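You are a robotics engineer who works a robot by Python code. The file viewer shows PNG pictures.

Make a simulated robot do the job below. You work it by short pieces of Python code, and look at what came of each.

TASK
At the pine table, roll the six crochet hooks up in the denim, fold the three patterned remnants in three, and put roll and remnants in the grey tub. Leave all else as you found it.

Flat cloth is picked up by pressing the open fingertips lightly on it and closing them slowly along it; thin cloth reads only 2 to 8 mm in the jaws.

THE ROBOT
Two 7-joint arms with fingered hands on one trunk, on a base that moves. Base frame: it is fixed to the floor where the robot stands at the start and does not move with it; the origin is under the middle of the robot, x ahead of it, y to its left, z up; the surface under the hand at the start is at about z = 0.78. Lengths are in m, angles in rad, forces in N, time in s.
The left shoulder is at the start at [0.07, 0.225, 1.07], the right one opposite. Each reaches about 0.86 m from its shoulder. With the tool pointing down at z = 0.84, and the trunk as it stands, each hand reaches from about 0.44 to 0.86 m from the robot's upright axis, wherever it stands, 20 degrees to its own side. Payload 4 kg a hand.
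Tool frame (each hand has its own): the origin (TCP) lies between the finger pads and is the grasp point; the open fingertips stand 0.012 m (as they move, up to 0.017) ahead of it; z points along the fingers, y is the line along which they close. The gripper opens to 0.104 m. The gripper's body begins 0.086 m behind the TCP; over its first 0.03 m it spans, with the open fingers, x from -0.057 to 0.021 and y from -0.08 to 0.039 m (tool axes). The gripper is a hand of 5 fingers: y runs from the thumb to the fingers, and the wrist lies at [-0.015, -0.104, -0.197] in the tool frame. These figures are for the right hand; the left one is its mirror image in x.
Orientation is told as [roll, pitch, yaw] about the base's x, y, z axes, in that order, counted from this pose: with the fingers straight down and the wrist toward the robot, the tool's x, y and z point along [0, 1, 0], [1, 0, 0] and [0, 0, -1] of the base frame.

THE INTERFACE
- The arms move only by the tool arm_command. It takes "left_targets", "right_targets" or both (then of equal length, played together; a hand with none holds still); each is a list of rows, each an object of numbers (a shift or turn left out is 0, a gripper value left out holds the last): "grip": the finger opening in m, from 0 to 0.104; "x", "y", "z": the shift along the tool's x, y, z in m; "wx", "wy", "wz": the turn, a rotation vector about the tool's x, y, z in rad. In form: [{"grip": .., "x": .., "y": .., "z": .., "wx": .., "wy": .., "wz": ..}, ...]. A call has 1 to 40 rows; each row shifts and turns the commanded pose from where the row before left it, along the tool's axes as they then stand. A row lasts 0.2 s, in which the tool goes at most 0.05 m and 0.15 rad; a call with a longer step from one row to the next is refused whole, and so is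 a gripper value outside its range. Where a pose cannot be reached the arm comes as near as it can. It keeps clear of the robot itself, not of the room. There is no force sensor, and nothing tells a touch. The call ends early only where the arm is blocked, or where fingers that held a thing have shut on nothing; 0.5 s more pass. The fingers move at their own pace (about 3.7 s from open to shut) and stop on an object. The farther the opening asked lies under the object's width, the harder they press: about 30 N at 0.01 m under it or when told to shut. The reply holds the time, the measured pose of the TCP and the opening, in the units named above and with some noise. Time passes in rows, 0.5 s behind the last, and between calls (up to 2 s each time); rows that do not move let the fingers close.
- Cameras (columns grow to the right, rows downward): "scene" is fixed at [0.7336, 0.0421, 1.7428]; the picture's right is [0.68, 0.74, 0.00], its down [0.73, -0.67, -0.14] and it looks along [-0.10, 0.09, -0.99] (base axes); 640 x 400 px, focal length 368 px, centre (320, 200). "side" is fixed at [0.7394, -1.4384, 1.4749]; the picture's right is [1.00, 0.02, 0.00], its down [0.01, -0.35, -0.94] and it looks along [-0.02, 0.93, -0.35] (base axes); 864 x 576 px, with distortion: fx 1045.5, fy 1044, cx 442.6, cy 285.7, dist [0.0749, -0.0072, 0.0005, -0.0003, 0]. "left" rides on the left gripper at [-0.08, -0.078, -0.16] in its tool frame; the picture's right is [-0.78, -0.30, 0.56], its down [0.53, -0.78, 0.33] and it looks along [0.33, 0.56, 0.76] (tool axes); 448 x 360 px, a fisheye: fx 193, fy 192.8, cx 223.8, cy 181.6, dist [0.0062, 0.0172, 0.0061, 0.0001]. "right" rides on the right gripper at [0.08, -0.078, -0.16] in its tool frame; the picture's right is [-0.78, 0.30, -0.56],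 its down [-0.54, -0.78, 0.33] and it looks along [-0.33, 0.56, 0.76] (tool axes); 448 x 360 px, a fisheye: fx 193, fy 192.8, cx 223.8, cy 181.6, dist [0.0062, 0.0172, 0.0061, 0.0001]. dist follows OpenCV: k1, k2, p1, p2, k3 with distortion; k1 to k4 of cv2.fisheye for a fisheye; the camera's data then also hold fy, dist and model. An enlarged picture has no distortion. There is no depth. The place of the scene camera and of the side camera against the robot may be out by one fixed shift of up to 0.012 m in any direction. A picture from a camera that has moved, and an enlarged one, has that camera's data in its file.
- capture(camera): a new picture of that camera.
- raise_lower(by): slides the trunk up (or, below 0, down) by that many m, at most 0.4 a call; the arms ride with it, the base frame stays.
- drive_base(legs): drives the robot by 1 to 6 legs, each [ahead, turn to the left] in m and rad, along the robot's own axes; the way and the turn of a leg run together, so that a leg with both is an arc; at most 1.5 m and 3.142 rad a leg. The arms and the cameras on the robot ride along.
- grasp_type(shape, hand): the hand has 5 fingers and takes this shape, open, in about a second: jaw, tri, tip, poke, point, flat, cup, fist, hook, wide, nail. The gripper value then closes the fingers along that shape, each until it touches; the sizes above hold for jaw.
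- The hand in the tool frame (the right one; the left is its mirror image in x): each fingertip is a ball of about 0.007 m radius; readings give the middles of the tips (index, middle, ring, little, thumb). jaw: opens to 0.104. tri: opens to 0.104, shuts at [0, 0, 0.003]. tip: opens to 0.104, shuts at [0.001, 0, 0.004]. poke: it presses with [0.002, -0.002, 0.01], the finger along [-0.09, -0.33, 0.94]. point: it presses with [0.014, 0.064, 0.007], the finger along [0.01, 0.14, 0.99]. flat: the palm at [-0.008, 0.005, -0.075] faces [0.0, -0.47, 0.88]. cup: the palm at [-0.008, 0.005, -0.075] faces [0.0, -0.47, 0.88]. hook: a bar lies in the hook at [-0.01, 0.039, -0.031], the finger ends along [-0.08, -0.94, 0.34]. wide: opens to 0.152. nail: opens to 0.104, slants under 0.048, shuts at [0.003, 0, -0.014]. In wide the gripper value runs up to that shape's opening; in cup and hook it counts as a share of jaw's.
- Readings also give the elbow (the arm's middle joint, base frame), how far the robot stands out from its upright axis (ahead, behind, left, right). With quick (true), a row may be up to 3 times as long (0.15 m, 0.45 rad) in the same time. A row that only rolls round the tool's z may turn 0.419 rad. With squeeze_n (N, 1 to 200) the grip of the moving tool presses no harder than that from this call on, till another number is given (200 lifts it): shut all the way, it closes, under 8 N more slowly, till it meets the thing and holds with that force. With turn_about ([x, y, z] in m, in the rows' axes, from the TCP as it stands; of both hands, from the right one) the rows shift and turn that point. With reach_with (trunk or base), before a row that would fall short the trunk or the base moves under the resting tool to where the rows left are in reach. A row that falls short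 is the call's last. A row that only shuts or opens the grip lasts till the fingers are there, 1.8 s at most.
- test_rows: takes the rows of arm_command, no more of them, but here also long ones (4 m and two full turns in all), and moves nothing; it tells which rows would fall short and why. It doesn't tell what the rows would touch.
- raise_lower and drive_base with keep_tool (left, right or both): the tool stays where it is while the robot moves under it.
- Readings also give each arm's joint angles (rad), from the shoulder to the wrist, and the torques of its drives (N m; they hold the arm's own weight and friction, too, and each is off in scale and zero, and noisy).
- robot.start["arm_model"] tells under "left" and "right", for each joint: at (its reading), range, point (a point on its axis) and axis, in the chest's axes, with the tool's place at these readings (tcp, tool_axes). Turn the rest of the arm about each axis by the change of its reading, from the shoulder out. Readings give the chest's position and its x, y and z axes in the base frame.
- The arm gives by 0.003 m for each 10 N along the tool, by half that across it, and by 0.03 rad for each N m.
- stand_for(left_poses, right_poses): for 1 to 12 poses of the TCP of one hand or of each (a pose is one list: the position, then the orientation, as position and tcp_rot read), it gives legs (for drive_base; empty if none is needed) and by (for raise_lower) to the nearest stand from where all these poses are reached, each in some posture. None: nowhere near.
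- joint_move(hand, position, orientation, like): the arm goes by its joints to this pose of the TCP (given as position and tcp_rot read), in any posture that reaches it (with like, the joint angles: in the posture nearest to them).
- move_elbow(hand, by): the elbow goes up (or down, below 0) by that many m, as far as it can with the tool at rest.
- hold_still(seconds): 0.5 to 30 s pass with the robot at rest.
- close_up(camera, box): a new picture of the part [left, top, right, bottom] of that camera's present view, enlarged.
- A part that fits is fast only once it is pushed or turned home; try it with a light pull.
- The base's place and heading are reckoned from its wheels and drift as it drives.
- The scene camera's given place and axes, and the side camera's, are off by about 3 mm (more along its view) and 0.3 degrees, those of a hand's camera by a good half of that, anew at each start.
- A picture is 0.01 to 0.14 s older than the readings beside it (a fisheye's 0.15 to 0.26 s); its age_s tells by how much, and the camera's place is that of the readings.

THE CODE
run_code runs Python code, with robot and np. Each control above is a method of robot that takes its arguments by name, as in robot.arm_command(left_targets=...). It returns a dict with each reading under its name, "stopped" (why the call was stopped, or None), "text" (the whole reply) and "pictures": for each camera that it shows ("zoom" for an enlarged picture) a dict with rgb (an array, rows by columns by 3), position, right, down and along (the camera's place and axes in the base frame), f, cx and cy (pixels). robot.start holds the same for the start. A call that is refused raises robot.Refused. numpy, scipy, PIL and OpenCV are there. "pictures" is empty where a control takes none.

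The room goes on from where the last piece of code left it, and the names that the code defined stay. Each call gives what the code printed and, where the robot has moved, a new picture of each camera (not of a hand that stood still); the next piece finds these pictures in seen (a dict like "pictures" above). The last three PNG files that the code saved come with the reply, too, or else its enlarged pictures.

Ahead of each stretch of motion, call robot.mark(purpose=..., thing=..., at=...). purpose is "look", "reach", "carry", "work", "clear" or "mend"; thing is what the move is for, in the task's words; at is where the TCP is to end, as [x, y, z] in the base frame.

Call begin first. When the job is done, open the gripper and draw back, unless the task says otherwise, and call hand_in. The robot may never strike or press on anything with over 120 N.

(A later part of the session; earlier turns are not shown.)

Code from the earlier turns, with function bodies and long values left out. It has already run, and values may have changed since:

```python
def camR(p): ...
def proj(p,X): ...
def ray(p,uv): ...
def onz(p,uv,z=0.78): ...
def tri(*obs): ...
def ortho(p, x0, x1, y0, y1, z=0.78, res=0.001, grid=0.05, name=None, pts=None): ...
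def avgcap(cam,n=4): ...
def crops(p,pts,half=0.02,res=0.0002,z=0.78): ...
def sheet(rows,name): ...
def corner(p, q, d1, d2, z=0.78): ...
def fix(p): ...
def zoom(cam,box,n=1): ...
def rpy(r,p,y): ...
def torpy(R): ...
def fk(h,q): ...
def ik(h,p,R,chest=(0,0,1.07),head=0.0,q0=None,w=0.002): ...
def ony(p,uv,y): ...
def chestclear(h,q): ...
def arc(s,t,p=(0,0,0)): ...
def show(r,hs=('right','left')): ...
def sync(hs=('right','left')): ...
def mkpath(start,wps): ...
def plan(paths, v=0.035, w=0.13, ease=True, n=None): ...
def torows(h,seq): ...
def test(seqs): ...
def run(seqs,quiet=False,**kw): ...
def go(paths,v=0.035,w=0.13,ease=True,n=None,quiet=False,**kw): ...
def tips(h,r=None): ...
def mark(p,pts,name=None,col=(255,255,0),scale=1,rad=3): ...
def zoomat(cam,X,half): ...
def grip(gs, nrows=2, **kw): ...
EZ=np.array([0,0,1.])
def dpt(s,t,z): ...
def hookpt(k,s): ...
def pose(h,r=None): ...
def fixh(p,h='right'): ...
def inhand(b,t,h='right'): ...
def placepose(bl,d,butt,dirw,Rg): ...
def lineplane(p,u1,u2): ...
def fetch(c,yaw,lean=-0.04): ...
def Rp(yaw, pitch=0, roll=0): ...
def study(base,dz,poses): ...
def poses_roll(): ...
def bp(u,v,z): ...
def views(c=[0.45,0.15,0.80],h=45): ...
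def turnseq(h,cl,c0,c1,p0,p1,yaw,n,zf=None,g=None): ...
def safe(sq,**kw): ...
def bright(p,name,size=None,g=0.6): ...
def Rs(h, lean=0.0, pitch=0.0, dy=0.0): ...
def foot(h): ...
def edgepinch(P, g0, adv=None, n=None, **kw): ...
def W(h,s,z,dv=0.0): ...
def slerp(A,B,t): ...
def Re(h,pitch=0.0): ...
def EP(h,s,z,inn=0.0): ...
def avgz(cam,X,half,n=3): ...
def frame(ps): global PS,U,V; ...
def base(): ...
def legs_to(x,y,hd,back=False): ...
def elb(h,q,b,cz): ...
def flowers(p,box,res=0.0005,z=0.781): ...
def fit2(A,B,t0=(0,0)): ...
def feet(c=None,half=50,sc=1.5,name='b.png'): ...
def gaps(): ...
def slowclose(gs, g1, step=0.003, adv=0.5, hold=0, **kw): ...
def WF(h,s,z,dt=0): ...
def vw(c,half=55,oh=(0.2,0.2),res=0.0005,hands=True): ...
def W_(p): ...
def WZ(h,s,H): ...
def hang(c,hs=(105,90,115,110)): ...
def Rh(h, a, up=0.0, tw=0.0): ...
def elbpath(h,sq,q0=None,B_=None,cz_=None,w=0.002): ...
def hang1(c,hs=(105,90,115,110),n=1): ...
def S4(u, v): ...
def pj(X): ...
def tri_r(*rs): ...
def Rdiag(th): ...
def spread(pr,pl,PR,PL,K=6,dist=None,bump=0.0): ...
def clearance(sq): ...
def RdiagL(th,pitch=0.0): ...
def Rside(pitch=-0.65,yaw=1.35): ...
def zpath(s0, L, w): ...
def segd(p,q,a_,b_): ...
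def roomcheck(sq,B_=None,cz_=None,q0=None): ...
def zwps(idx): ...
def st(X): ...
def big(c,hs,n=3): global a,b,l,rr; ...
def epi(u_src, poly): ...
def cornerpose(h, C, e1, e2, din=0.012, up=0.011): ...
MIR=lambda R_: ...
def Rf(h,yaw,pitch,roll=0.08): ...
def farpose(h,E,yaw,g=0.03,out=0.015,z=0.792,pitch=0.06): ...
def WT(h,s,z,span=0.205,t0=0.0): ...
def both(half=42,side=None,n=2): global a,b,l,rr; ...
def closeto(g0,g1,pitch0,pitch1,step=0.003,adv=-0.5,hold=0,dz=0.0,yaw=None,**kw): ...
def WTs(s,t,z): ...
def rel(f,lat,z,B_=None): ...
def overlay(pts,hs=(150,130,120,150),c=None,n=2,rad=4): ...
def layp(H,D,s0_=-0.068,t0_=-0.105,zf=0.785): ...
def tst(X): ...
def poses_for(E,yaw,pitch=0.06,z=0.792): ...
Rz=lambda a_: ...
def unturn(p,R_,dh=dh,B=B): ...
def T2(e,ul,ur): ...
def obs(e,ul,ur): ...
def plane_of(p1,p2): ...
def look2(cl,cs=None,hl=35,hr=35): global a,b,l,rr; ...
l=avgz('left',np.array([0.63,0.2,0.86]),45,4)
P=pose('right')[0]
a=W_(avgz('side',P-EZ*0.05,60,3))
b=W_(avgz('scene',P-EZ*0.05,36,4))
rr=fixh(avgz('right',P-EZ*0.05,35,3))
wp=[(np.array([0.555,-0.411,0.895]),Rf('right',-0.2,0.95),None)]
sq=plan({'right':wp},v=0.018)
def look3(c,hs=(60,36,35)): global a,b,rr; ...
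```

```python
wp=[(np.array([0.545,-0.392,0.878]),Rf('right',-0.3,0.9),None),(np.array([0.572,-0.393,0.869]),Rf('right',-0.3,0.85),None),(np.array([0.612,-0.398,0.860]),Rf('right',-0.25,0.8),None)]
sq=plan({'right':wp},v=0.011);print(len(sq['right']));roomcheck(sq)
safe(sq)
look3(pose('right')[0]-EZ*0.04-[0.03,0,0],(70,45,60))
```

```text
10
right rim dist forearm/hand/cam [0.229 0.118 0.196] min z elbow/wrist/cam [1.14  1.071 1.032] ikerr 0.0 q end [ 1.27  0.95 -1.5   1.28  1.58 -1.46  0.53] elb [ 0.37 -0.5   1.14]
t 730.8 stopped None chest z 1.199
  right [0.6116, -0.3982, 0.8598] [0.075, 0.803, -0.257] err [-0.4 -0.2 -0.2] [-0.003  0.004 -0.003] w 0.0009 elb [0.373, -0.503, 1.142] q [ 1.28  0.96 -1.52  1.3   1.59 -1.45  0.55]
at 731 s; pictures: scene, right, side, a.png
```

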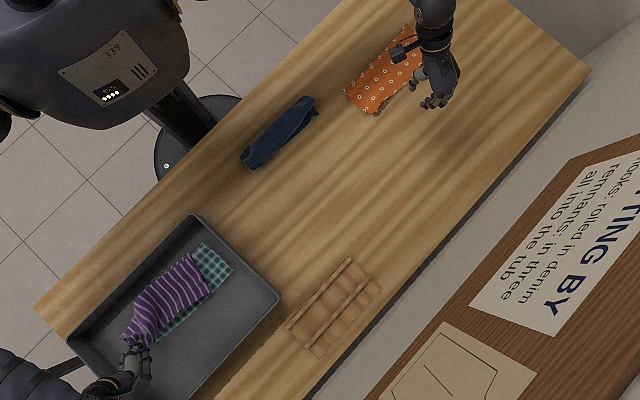

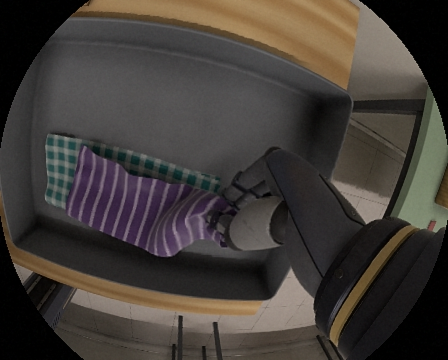

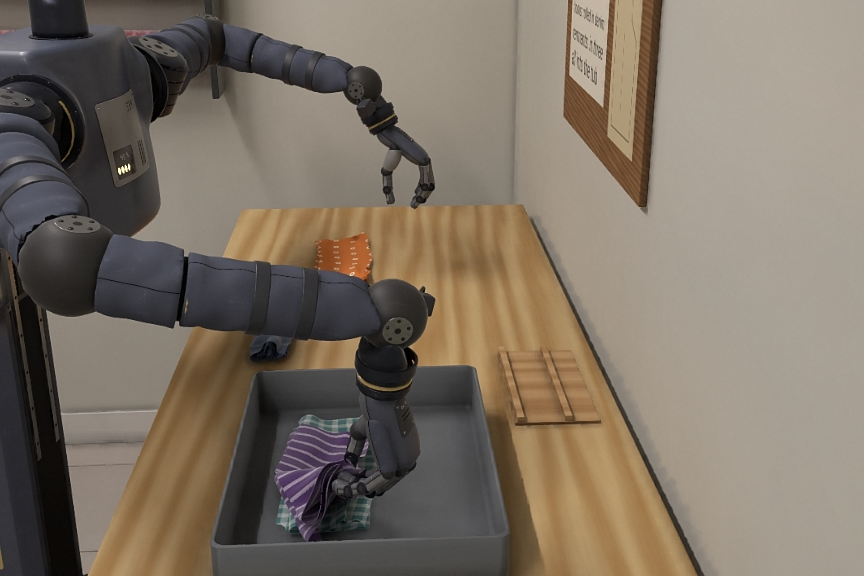

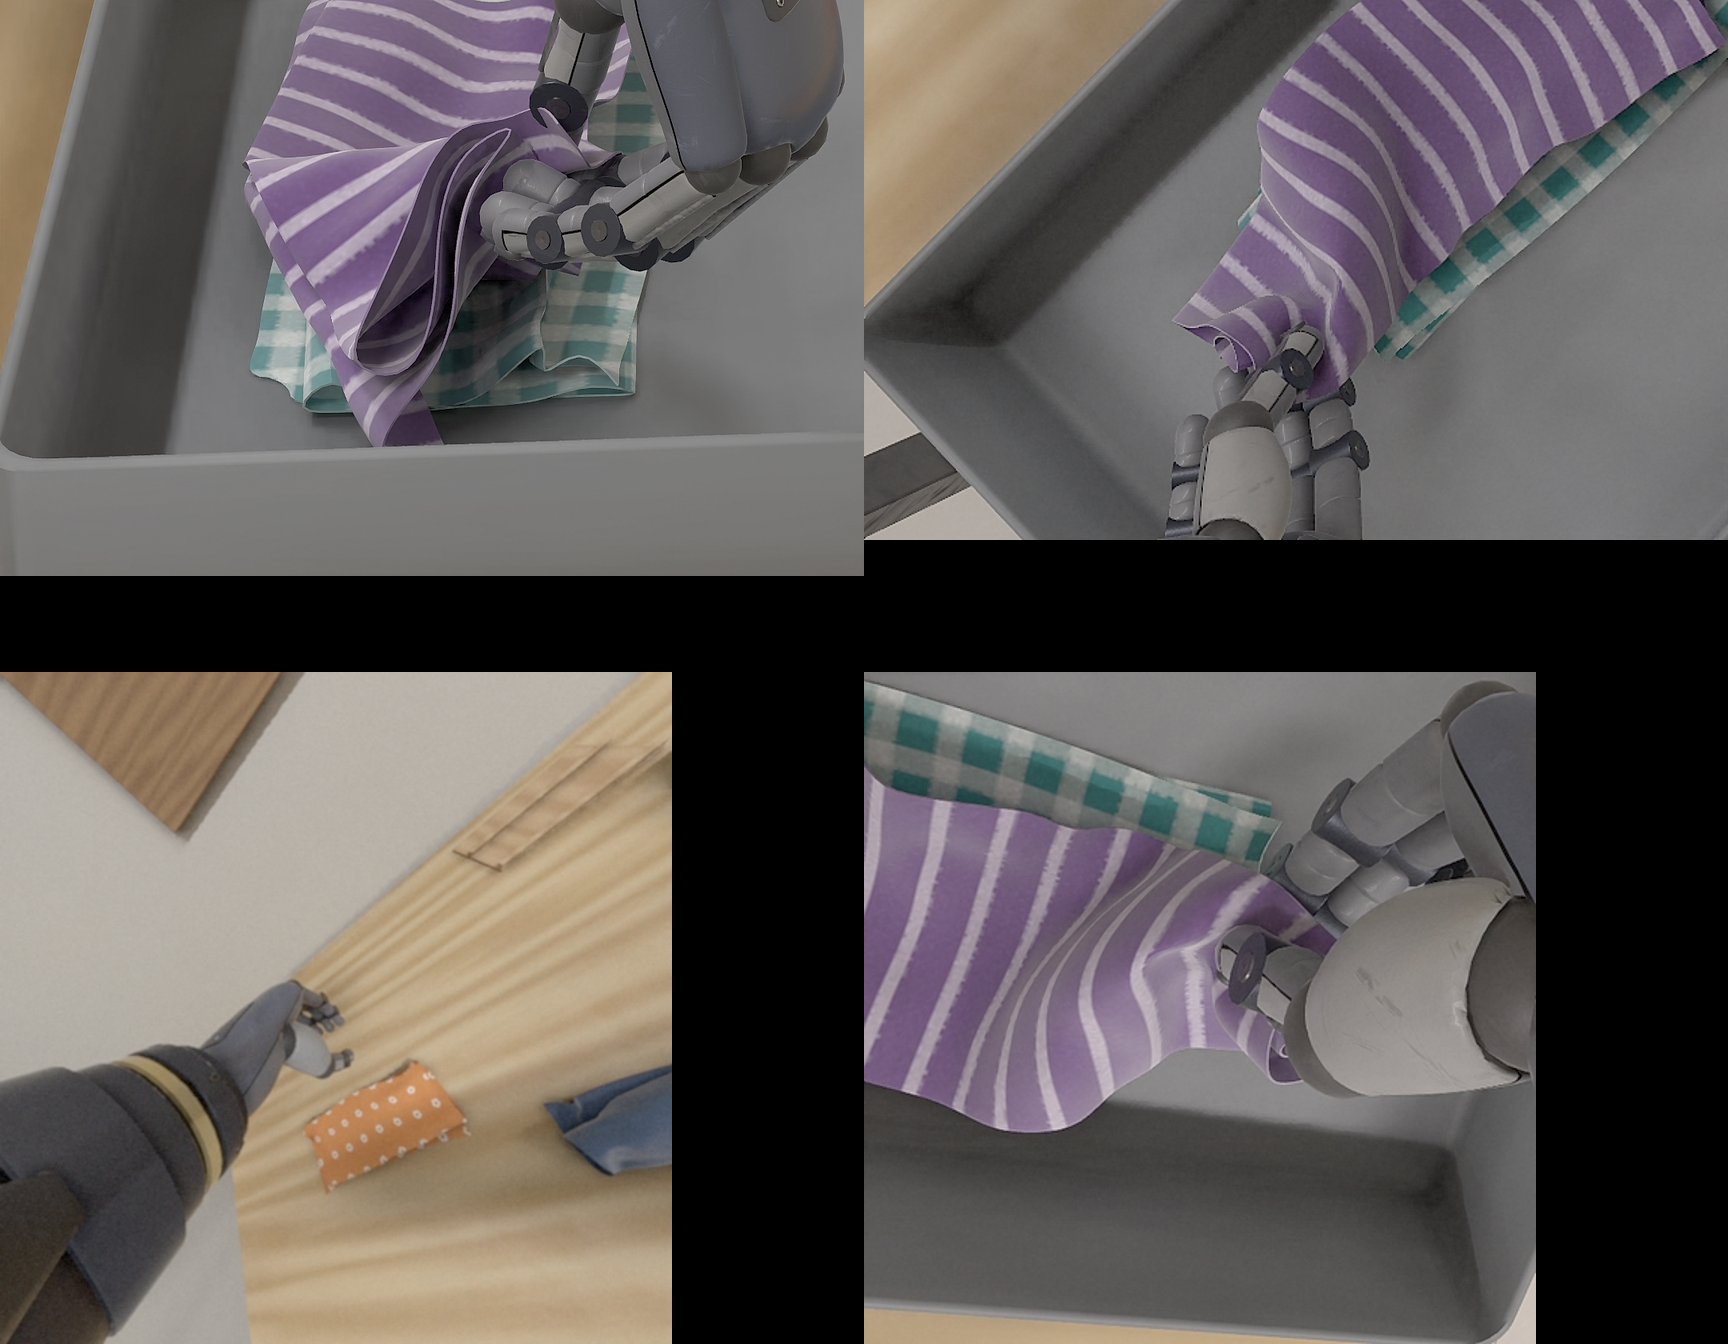

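```python
wp=[(np.array([0.626,-0.408,0.869]),Rf('right',-0.15,0.8),None),(np.array([0.638,-0.416,0.868]),Rf('right',-0.08,0.8),None)]
sq=plan({'right':wp},v=0.009);print(len(sq['right']));roomcheck(sq)
safe(sq)
look3(pose('right')[0]-EZ*0.04-[0.04,0,0],(70,45,60))
```

```text
5
right rim dist forearm/hand/cam [0.232 0.118 0.198] min z elbow/wrist/cam [1.142 1.074 1.035] ikerr 0.0 q end [ 1.32  0.85 -1.52  1.09  1.59 -1.5   0.28] elb [ 0.4  -0.48  1.14]
t 732.4 stopped None chest z 1.199
  right [0.6377, -0.4164, 0.8683] [0.082, 0.803, -0.082] err [-0.3 -0.4  0.3] [ 0.002  0.003 -0.003] w 0.0009 elb [0.4, -0.484, 1.142] q [ 1.31  0.86 -1.51  1.11  1.58 -1.51  0.29]
at 734 s; pictures: scene, right, side, a.png
```

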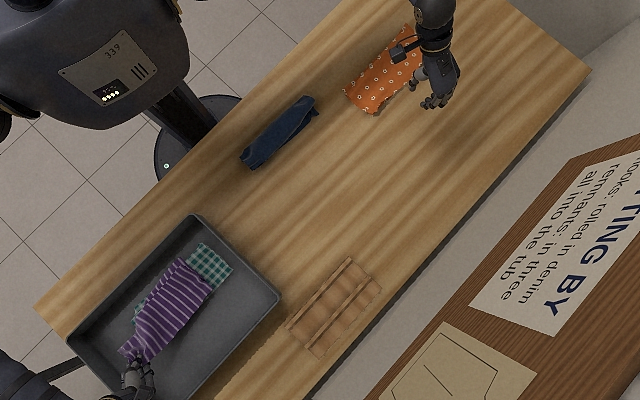

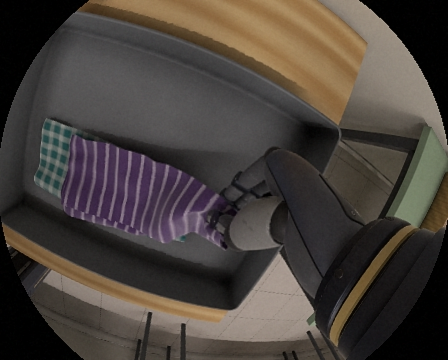

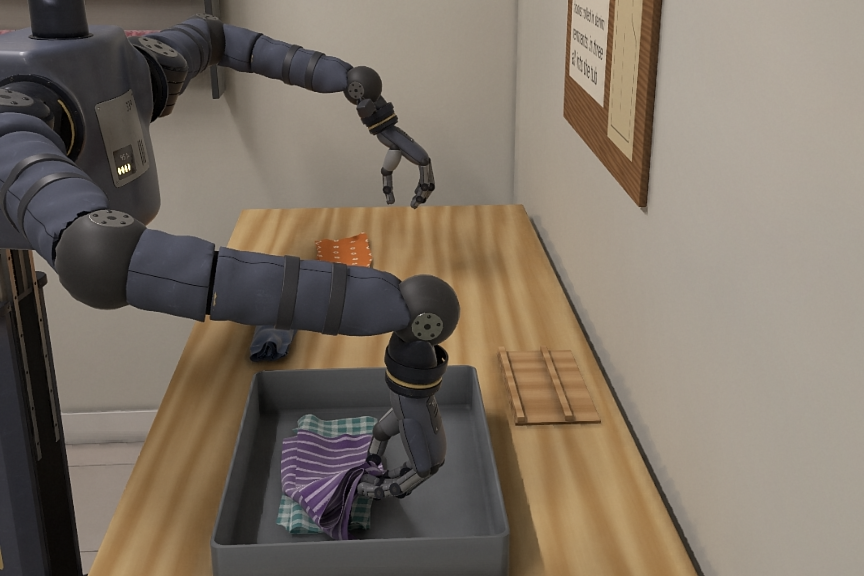

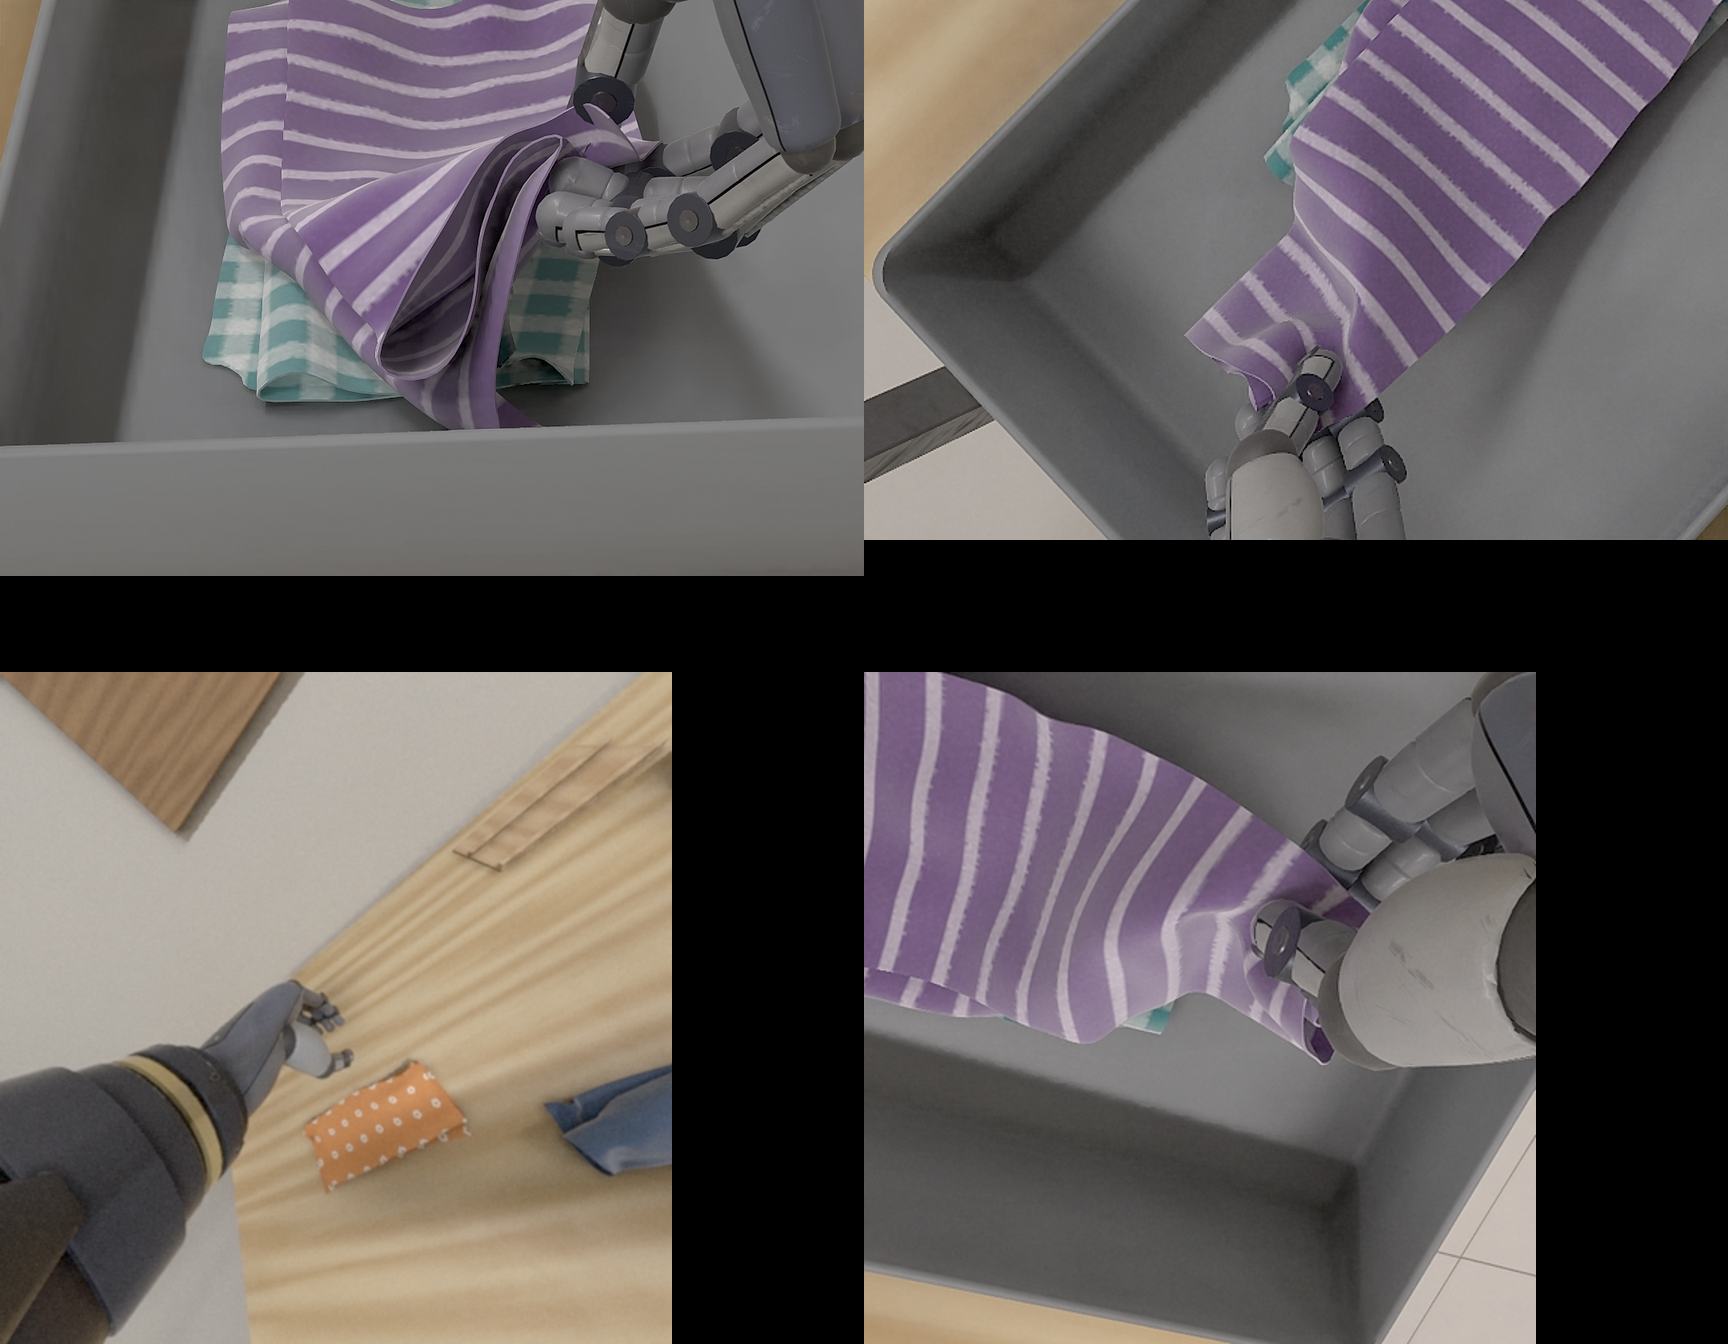

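```python
wp=[(np.array([0.636,-0.404,0.888]),Rf('right',-0.2,0.85),None)]
sq=plan({'right':wp},v=0.009);print(len(sq['right']));roomcheck(sq)
safe(sq)
look3(pose('right')[0]-EZ*0.05-[0.04,0,0],(70,45,60))
```

```text
4
right rim dist forearm/hand/cam [0.237 0.121 0.2  ] min z elbow/wrist/cam [1.142 1.081 1.042] ikerr 0.0 q end [ 1.34  0.85 -1.51  1.1   1.62 -1.57  0.41] elb [ 0.4  -0.48  1.15]
t 734.6 stopped None chest z 1.199
  right [0.6349, -0.405, 0.8879] [0.077, 0.85, -0.204] err [-1.1 -1.  -0.1] [-0.002  0.    -0.002] w 0.0009 elb [0.401, -0.484, 1.147] q [ 1.34  0.86 -1.5   1.12  1.61 -1.58  0.42]
at 735 s; pictures: scene, right, side, a.png
```

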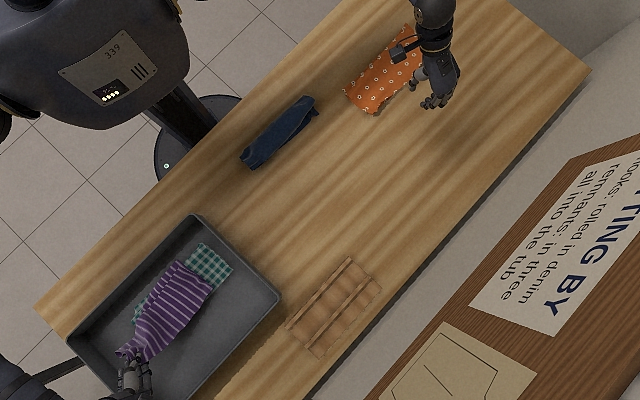

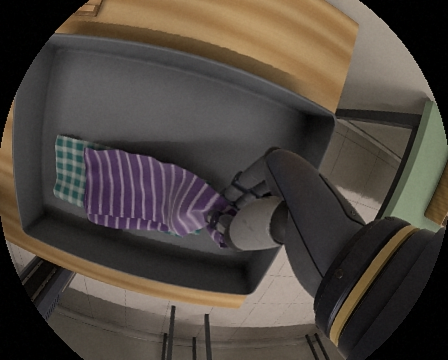

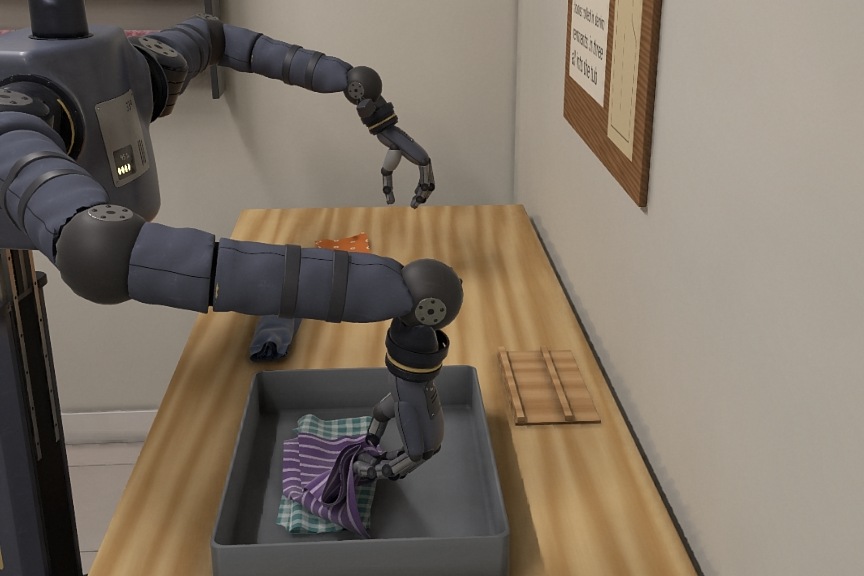

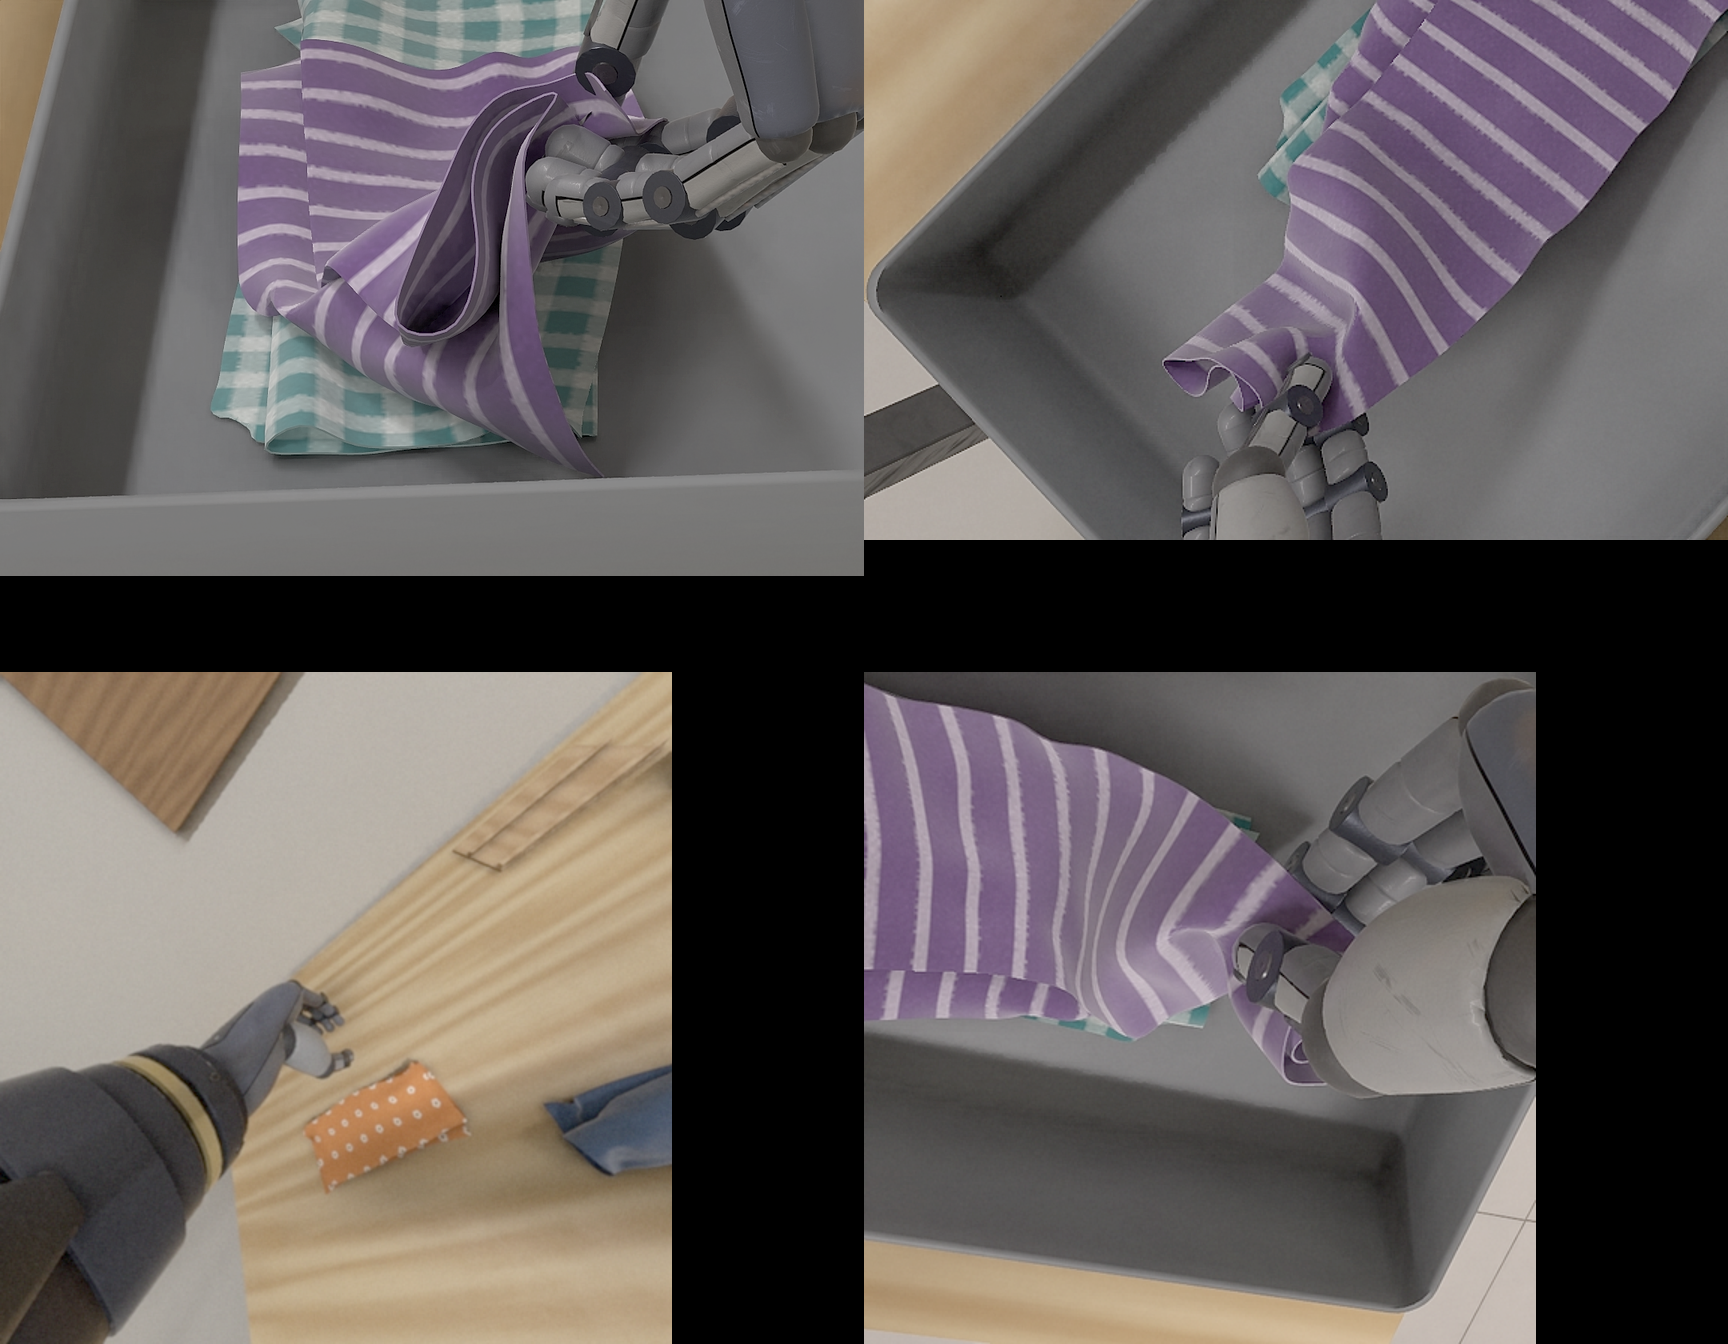

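```python
wp=[(np.array([0.60,-0.378,0.903]),Rf('right',-0.25,0.82),None),(np.array([0.562,-0.362,0.898]),Rf('right',-0.3,0.8),None),(np.array([0.556,-0.360,0.884]),Rf('right',-0.3,0.8),None)]
sq=plan({'right':wp},v=0.014);print(len(sq['right']));roomcheck(sq)
robot.mark(purpose='mend',thing='purple patterned remnant',at=[0.62,-0.425,0.82])
safe(sq)
look3(pose('right')[0]-EZ*0.05,(70,45,60))
```

```text
9
right rim dist forearm/hand/cam [0.255 0.14  0.215] min z elbow/wrist/cam [1.148 1.095 1.056] ikerr 0.0 q end [ 1.28  1.11 -1.5   1.64  1.58 -1.46  0.79] elb [ 0.33 -0.53  1.15]
t 737.4 stopped None chest z 1.1997
  right [0.5556, -0.3602, 0.8835] [0.075, 0.799, -0.304] err [-0.4 -0.2 -0.5] [-0.004  0.    -0.   ] w 0.0009 elb [0.33, -0.528, 1.155] q [ 1.29  1.11 -1.52  1.66  1.58 -1.45  0.8 ]
at 738 s; pictures: scene, right, side, a.png
```

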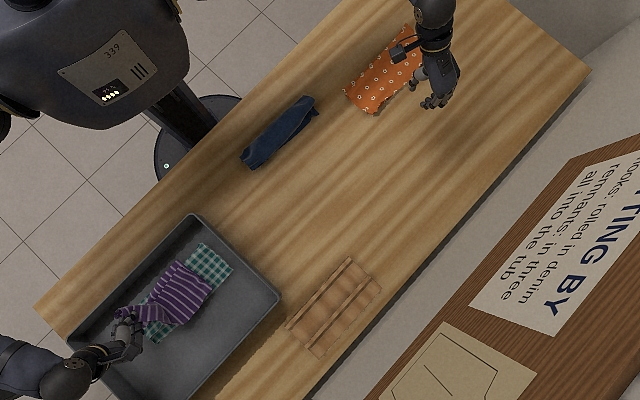

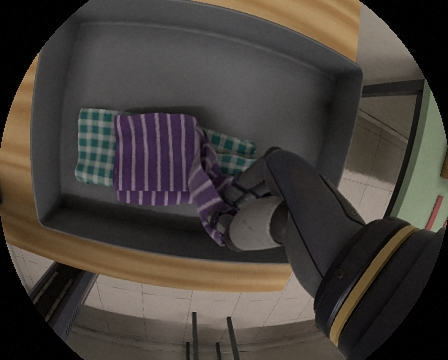

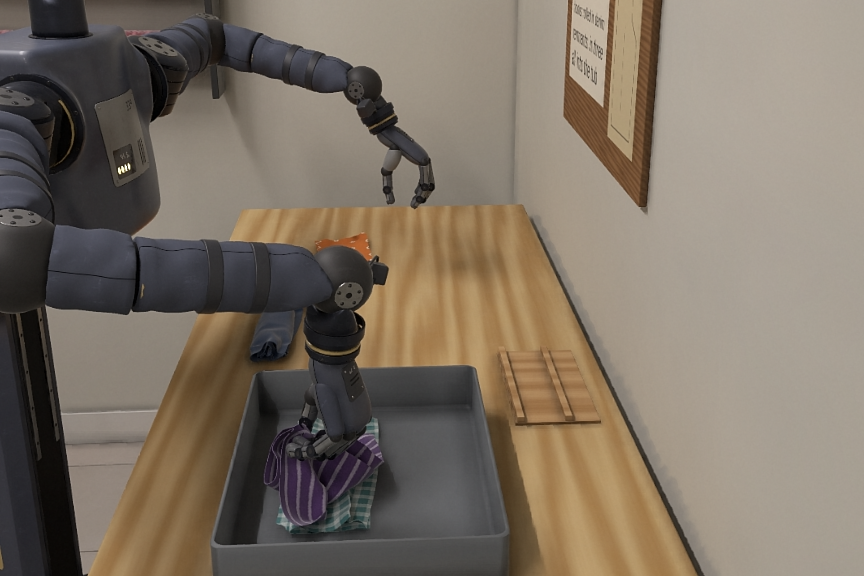

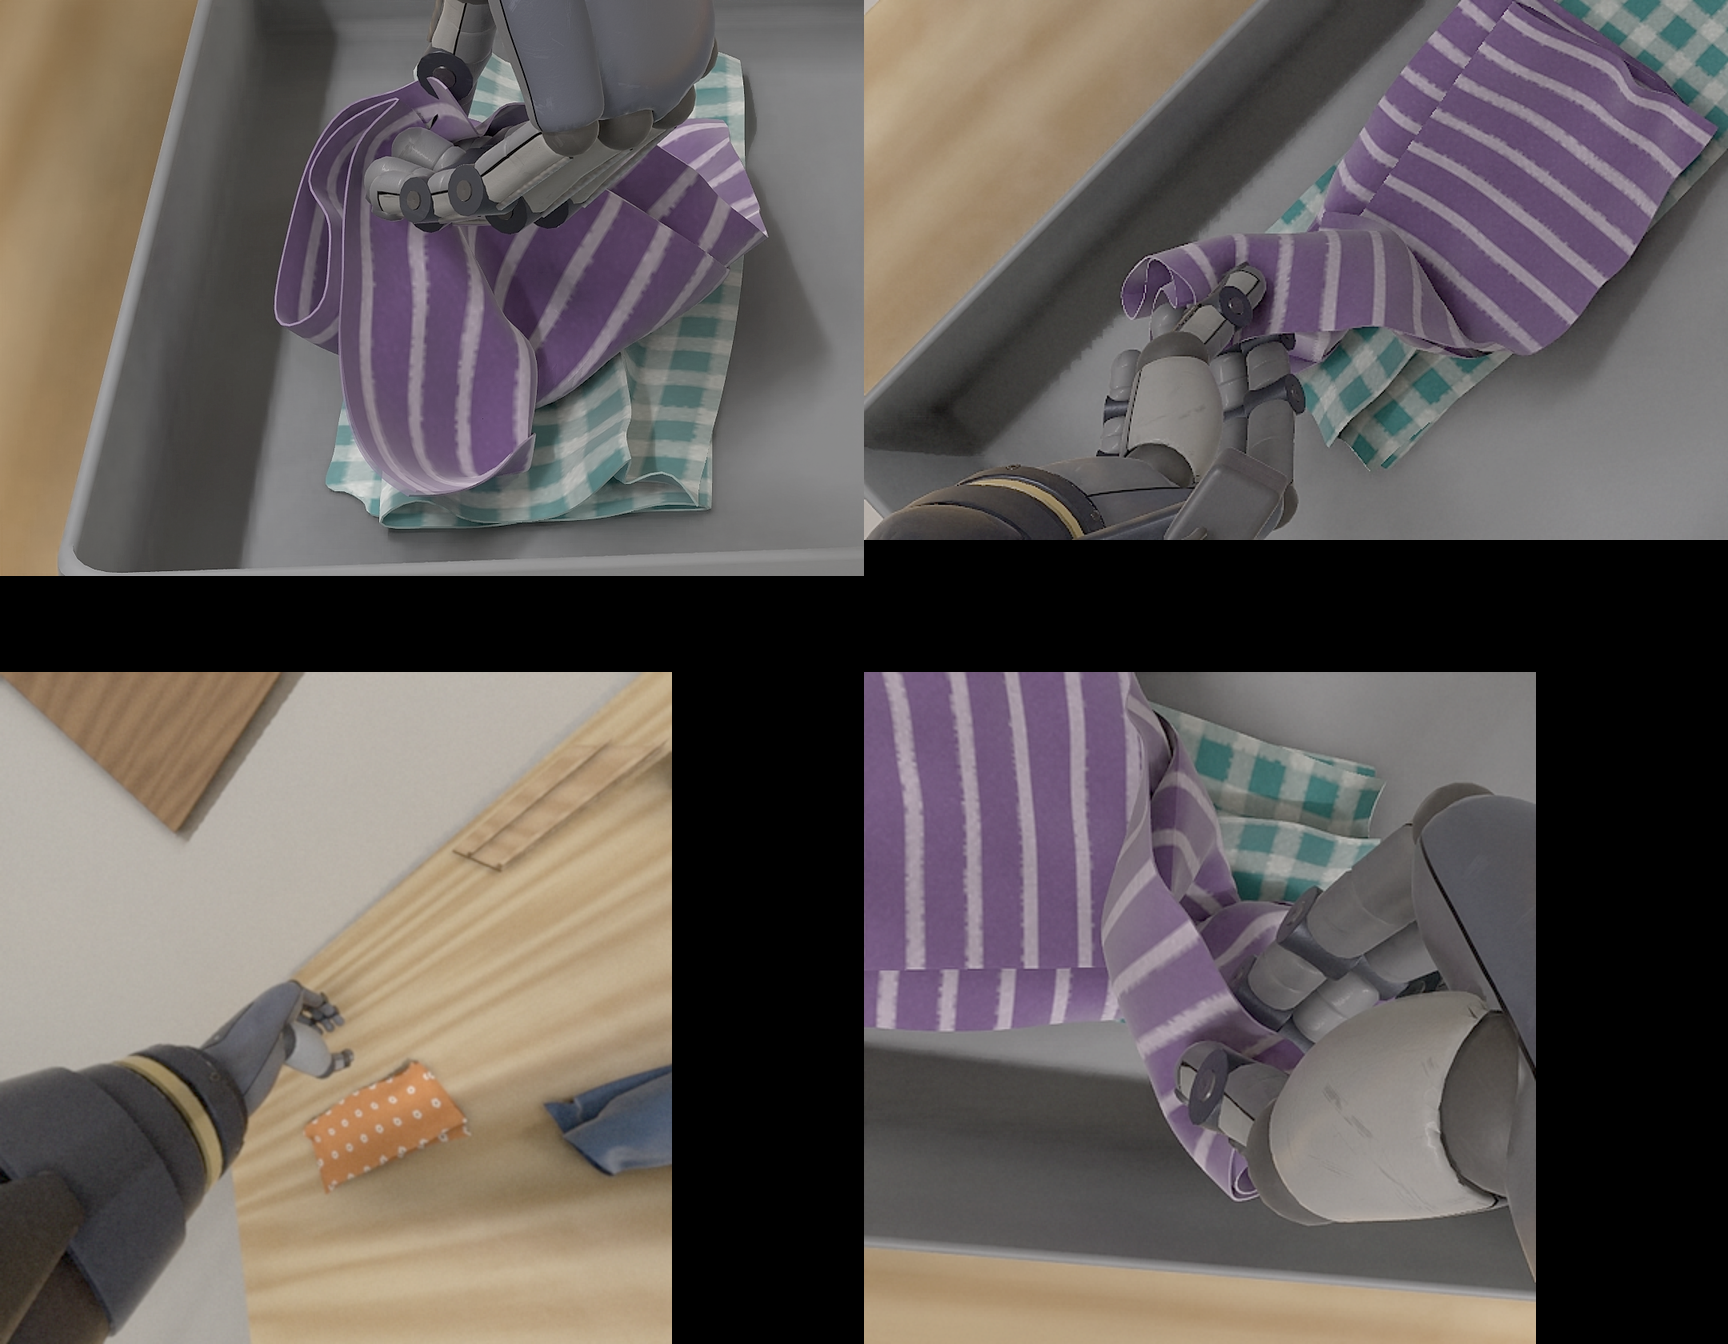

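```python
wp=[(np.array([0.562,-0.360,0.894]),Rf('right',-0.3,0.8),None),(np.array([0.590,-0.362,0.892]),Rf('right',-0.25,0.8),None),(np.array([0.622,-0.366,0.884]),Rf('right',-0.2,0.8),None),(np.array([0.640,-0.374,0.872]),Rf('right',-0.15,0.8),None)]
sq=plan({'right':wp},v=0.012);print(len(sq['right']));roomcheck(sq)
safe(sq)
look3(pose('right')[0]-EZ*0.05-[0.04,0,0],(70,45,60))
```

```text
10
right rim dist forearm/hand/cam [0.242 0.13  0.199] min z elbow/wrist/cam [1.142 1.083 1.044] ikerr 0.0 q end [ 1.32  0.83 -1.51  1.19  1.58 -1.5   0.46] elb [ 0.4  -0.48  1.14]
t 740.5 stopped None chest z 1.1999
  right [0.6394, -0.3743, 0.8715] [0.073, 0.799, -0.154] err [-0.6 -0.3 -0.5] [-0.005 -0.     0.001] w 0.0009 elb [0.404, -0.48, 1.143] q [ 1.32  0.84 -1.52  1.21  1.58 -1.5   0.47]
at 741 s; pictures: scene, right, side, a.png
```

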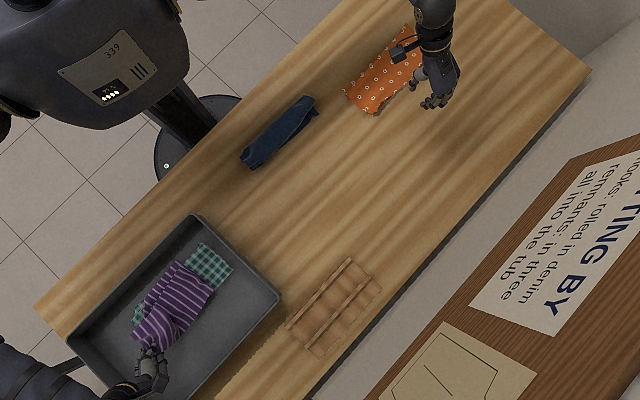

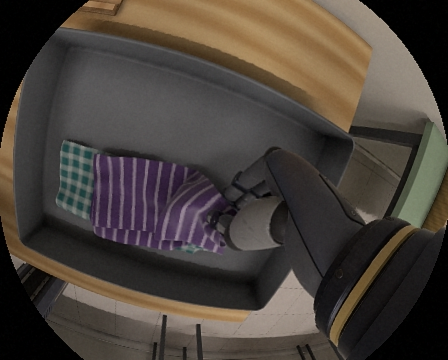

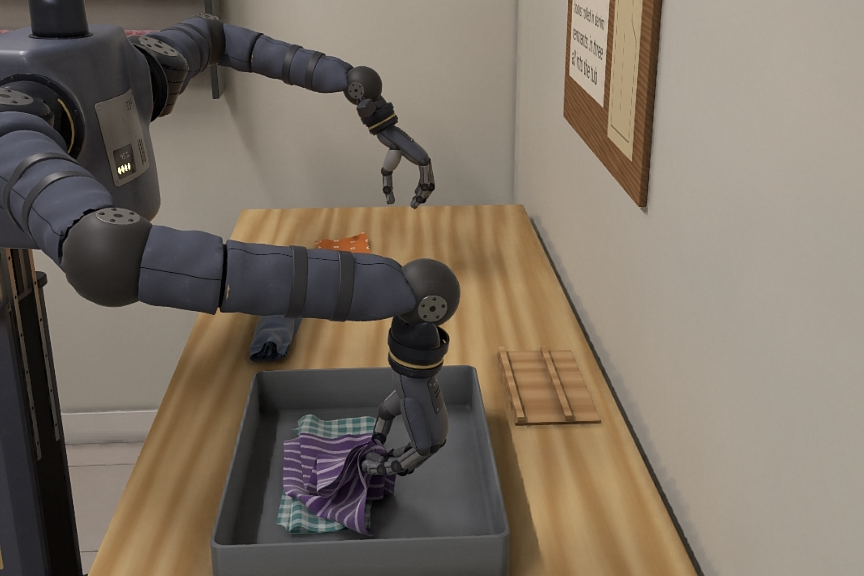

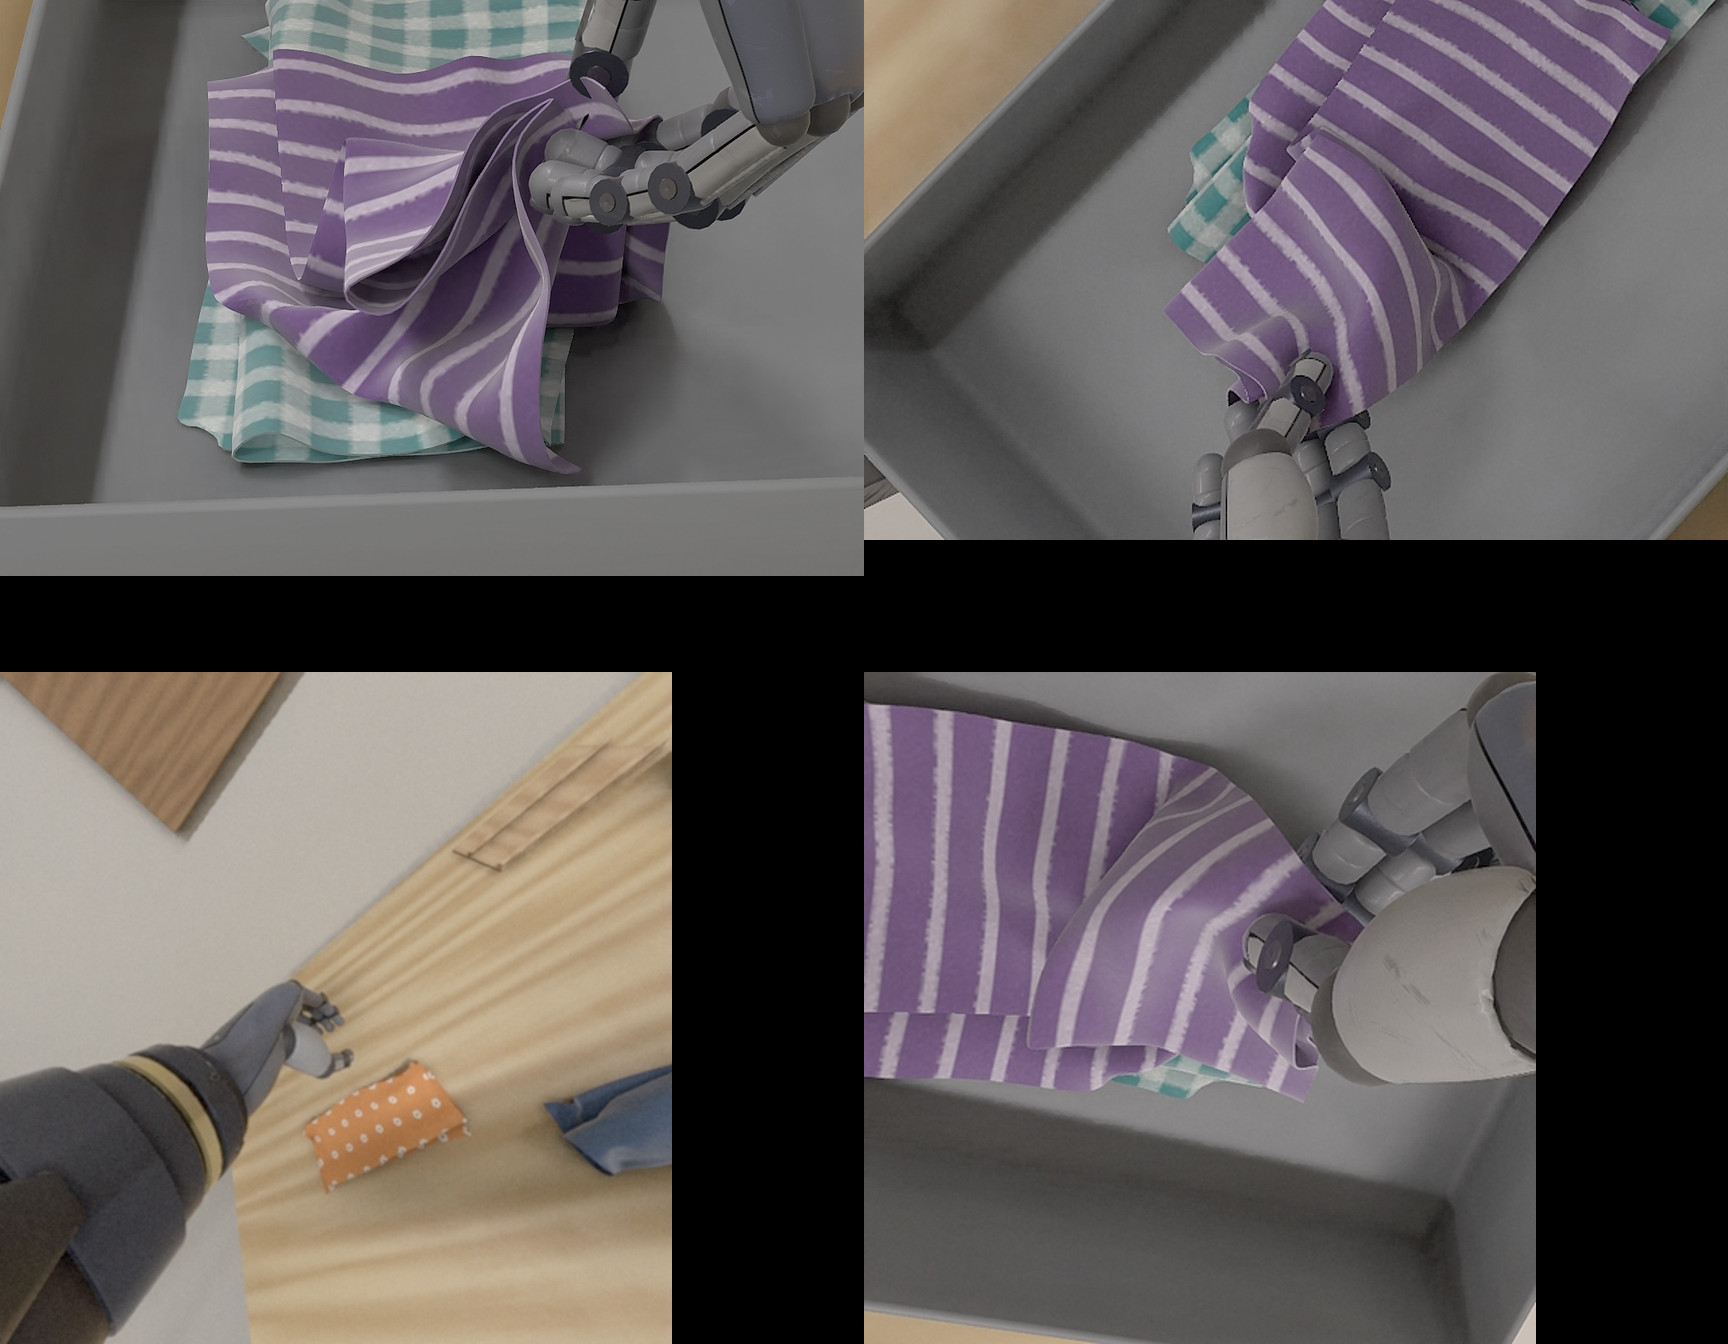

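```python
wp=[(np.array([0.652,-0.395,0.858]),Rf('right',-0.08,0.78),None),(np.array([0.656,-0.415,0.842]),Rf('right',0.0,0.75),None),(np.array([0.652,-0.426,0.828]),Rf('right',0.06,0.72),None)]
sq=plan({'right':wp},v=0.011);print(len(sq['right']));roomcheck(sq);print(test(sq))
robot.mark(purpose='carry',thing='purple patterned remnant',at=[0.635,-0.43,0.812])
safe(sq)
look3(pose('right')[0]-EZ*0.03-[0.05,-0.04,0],(80,55,70))
```

```text
8
right rim dist forearm/hand/cam [0.2   0.087 0.168] min z elbow/wrist/cam [1.127 1.043 1.004] ikerr 0.0 q end [ 1.26  0.81 -1.53  1.02  1.55 -1.37  0.1 ] elb [ 0.41 -0.47  1.13]
every row is in reach
right fingertips at the last pose, as now bent (base frame): [[0.658, -0.424, 0.815], [0.653, -0.437, 0.825], [0.653, -0.453, 0.824], [0.663, -0.469, 0.831], [0.652, -0.422, 0.828]]
t 743.0 stopped None chest z 1.1999
  right [0.6522, -0.4263, 0.8278] [0.079, 0.721, 0.059] err [ 0.2 -0.3 -0.2] [-0.001  0.001 -0.   ] w 0.0009 elb [0.405, -0.475, 1.125] q [ 1.25  0.82 -1.51  1.04  1.54 -1.38  0.11]
at 743 s; pictures: scene, right, side, a.png
```

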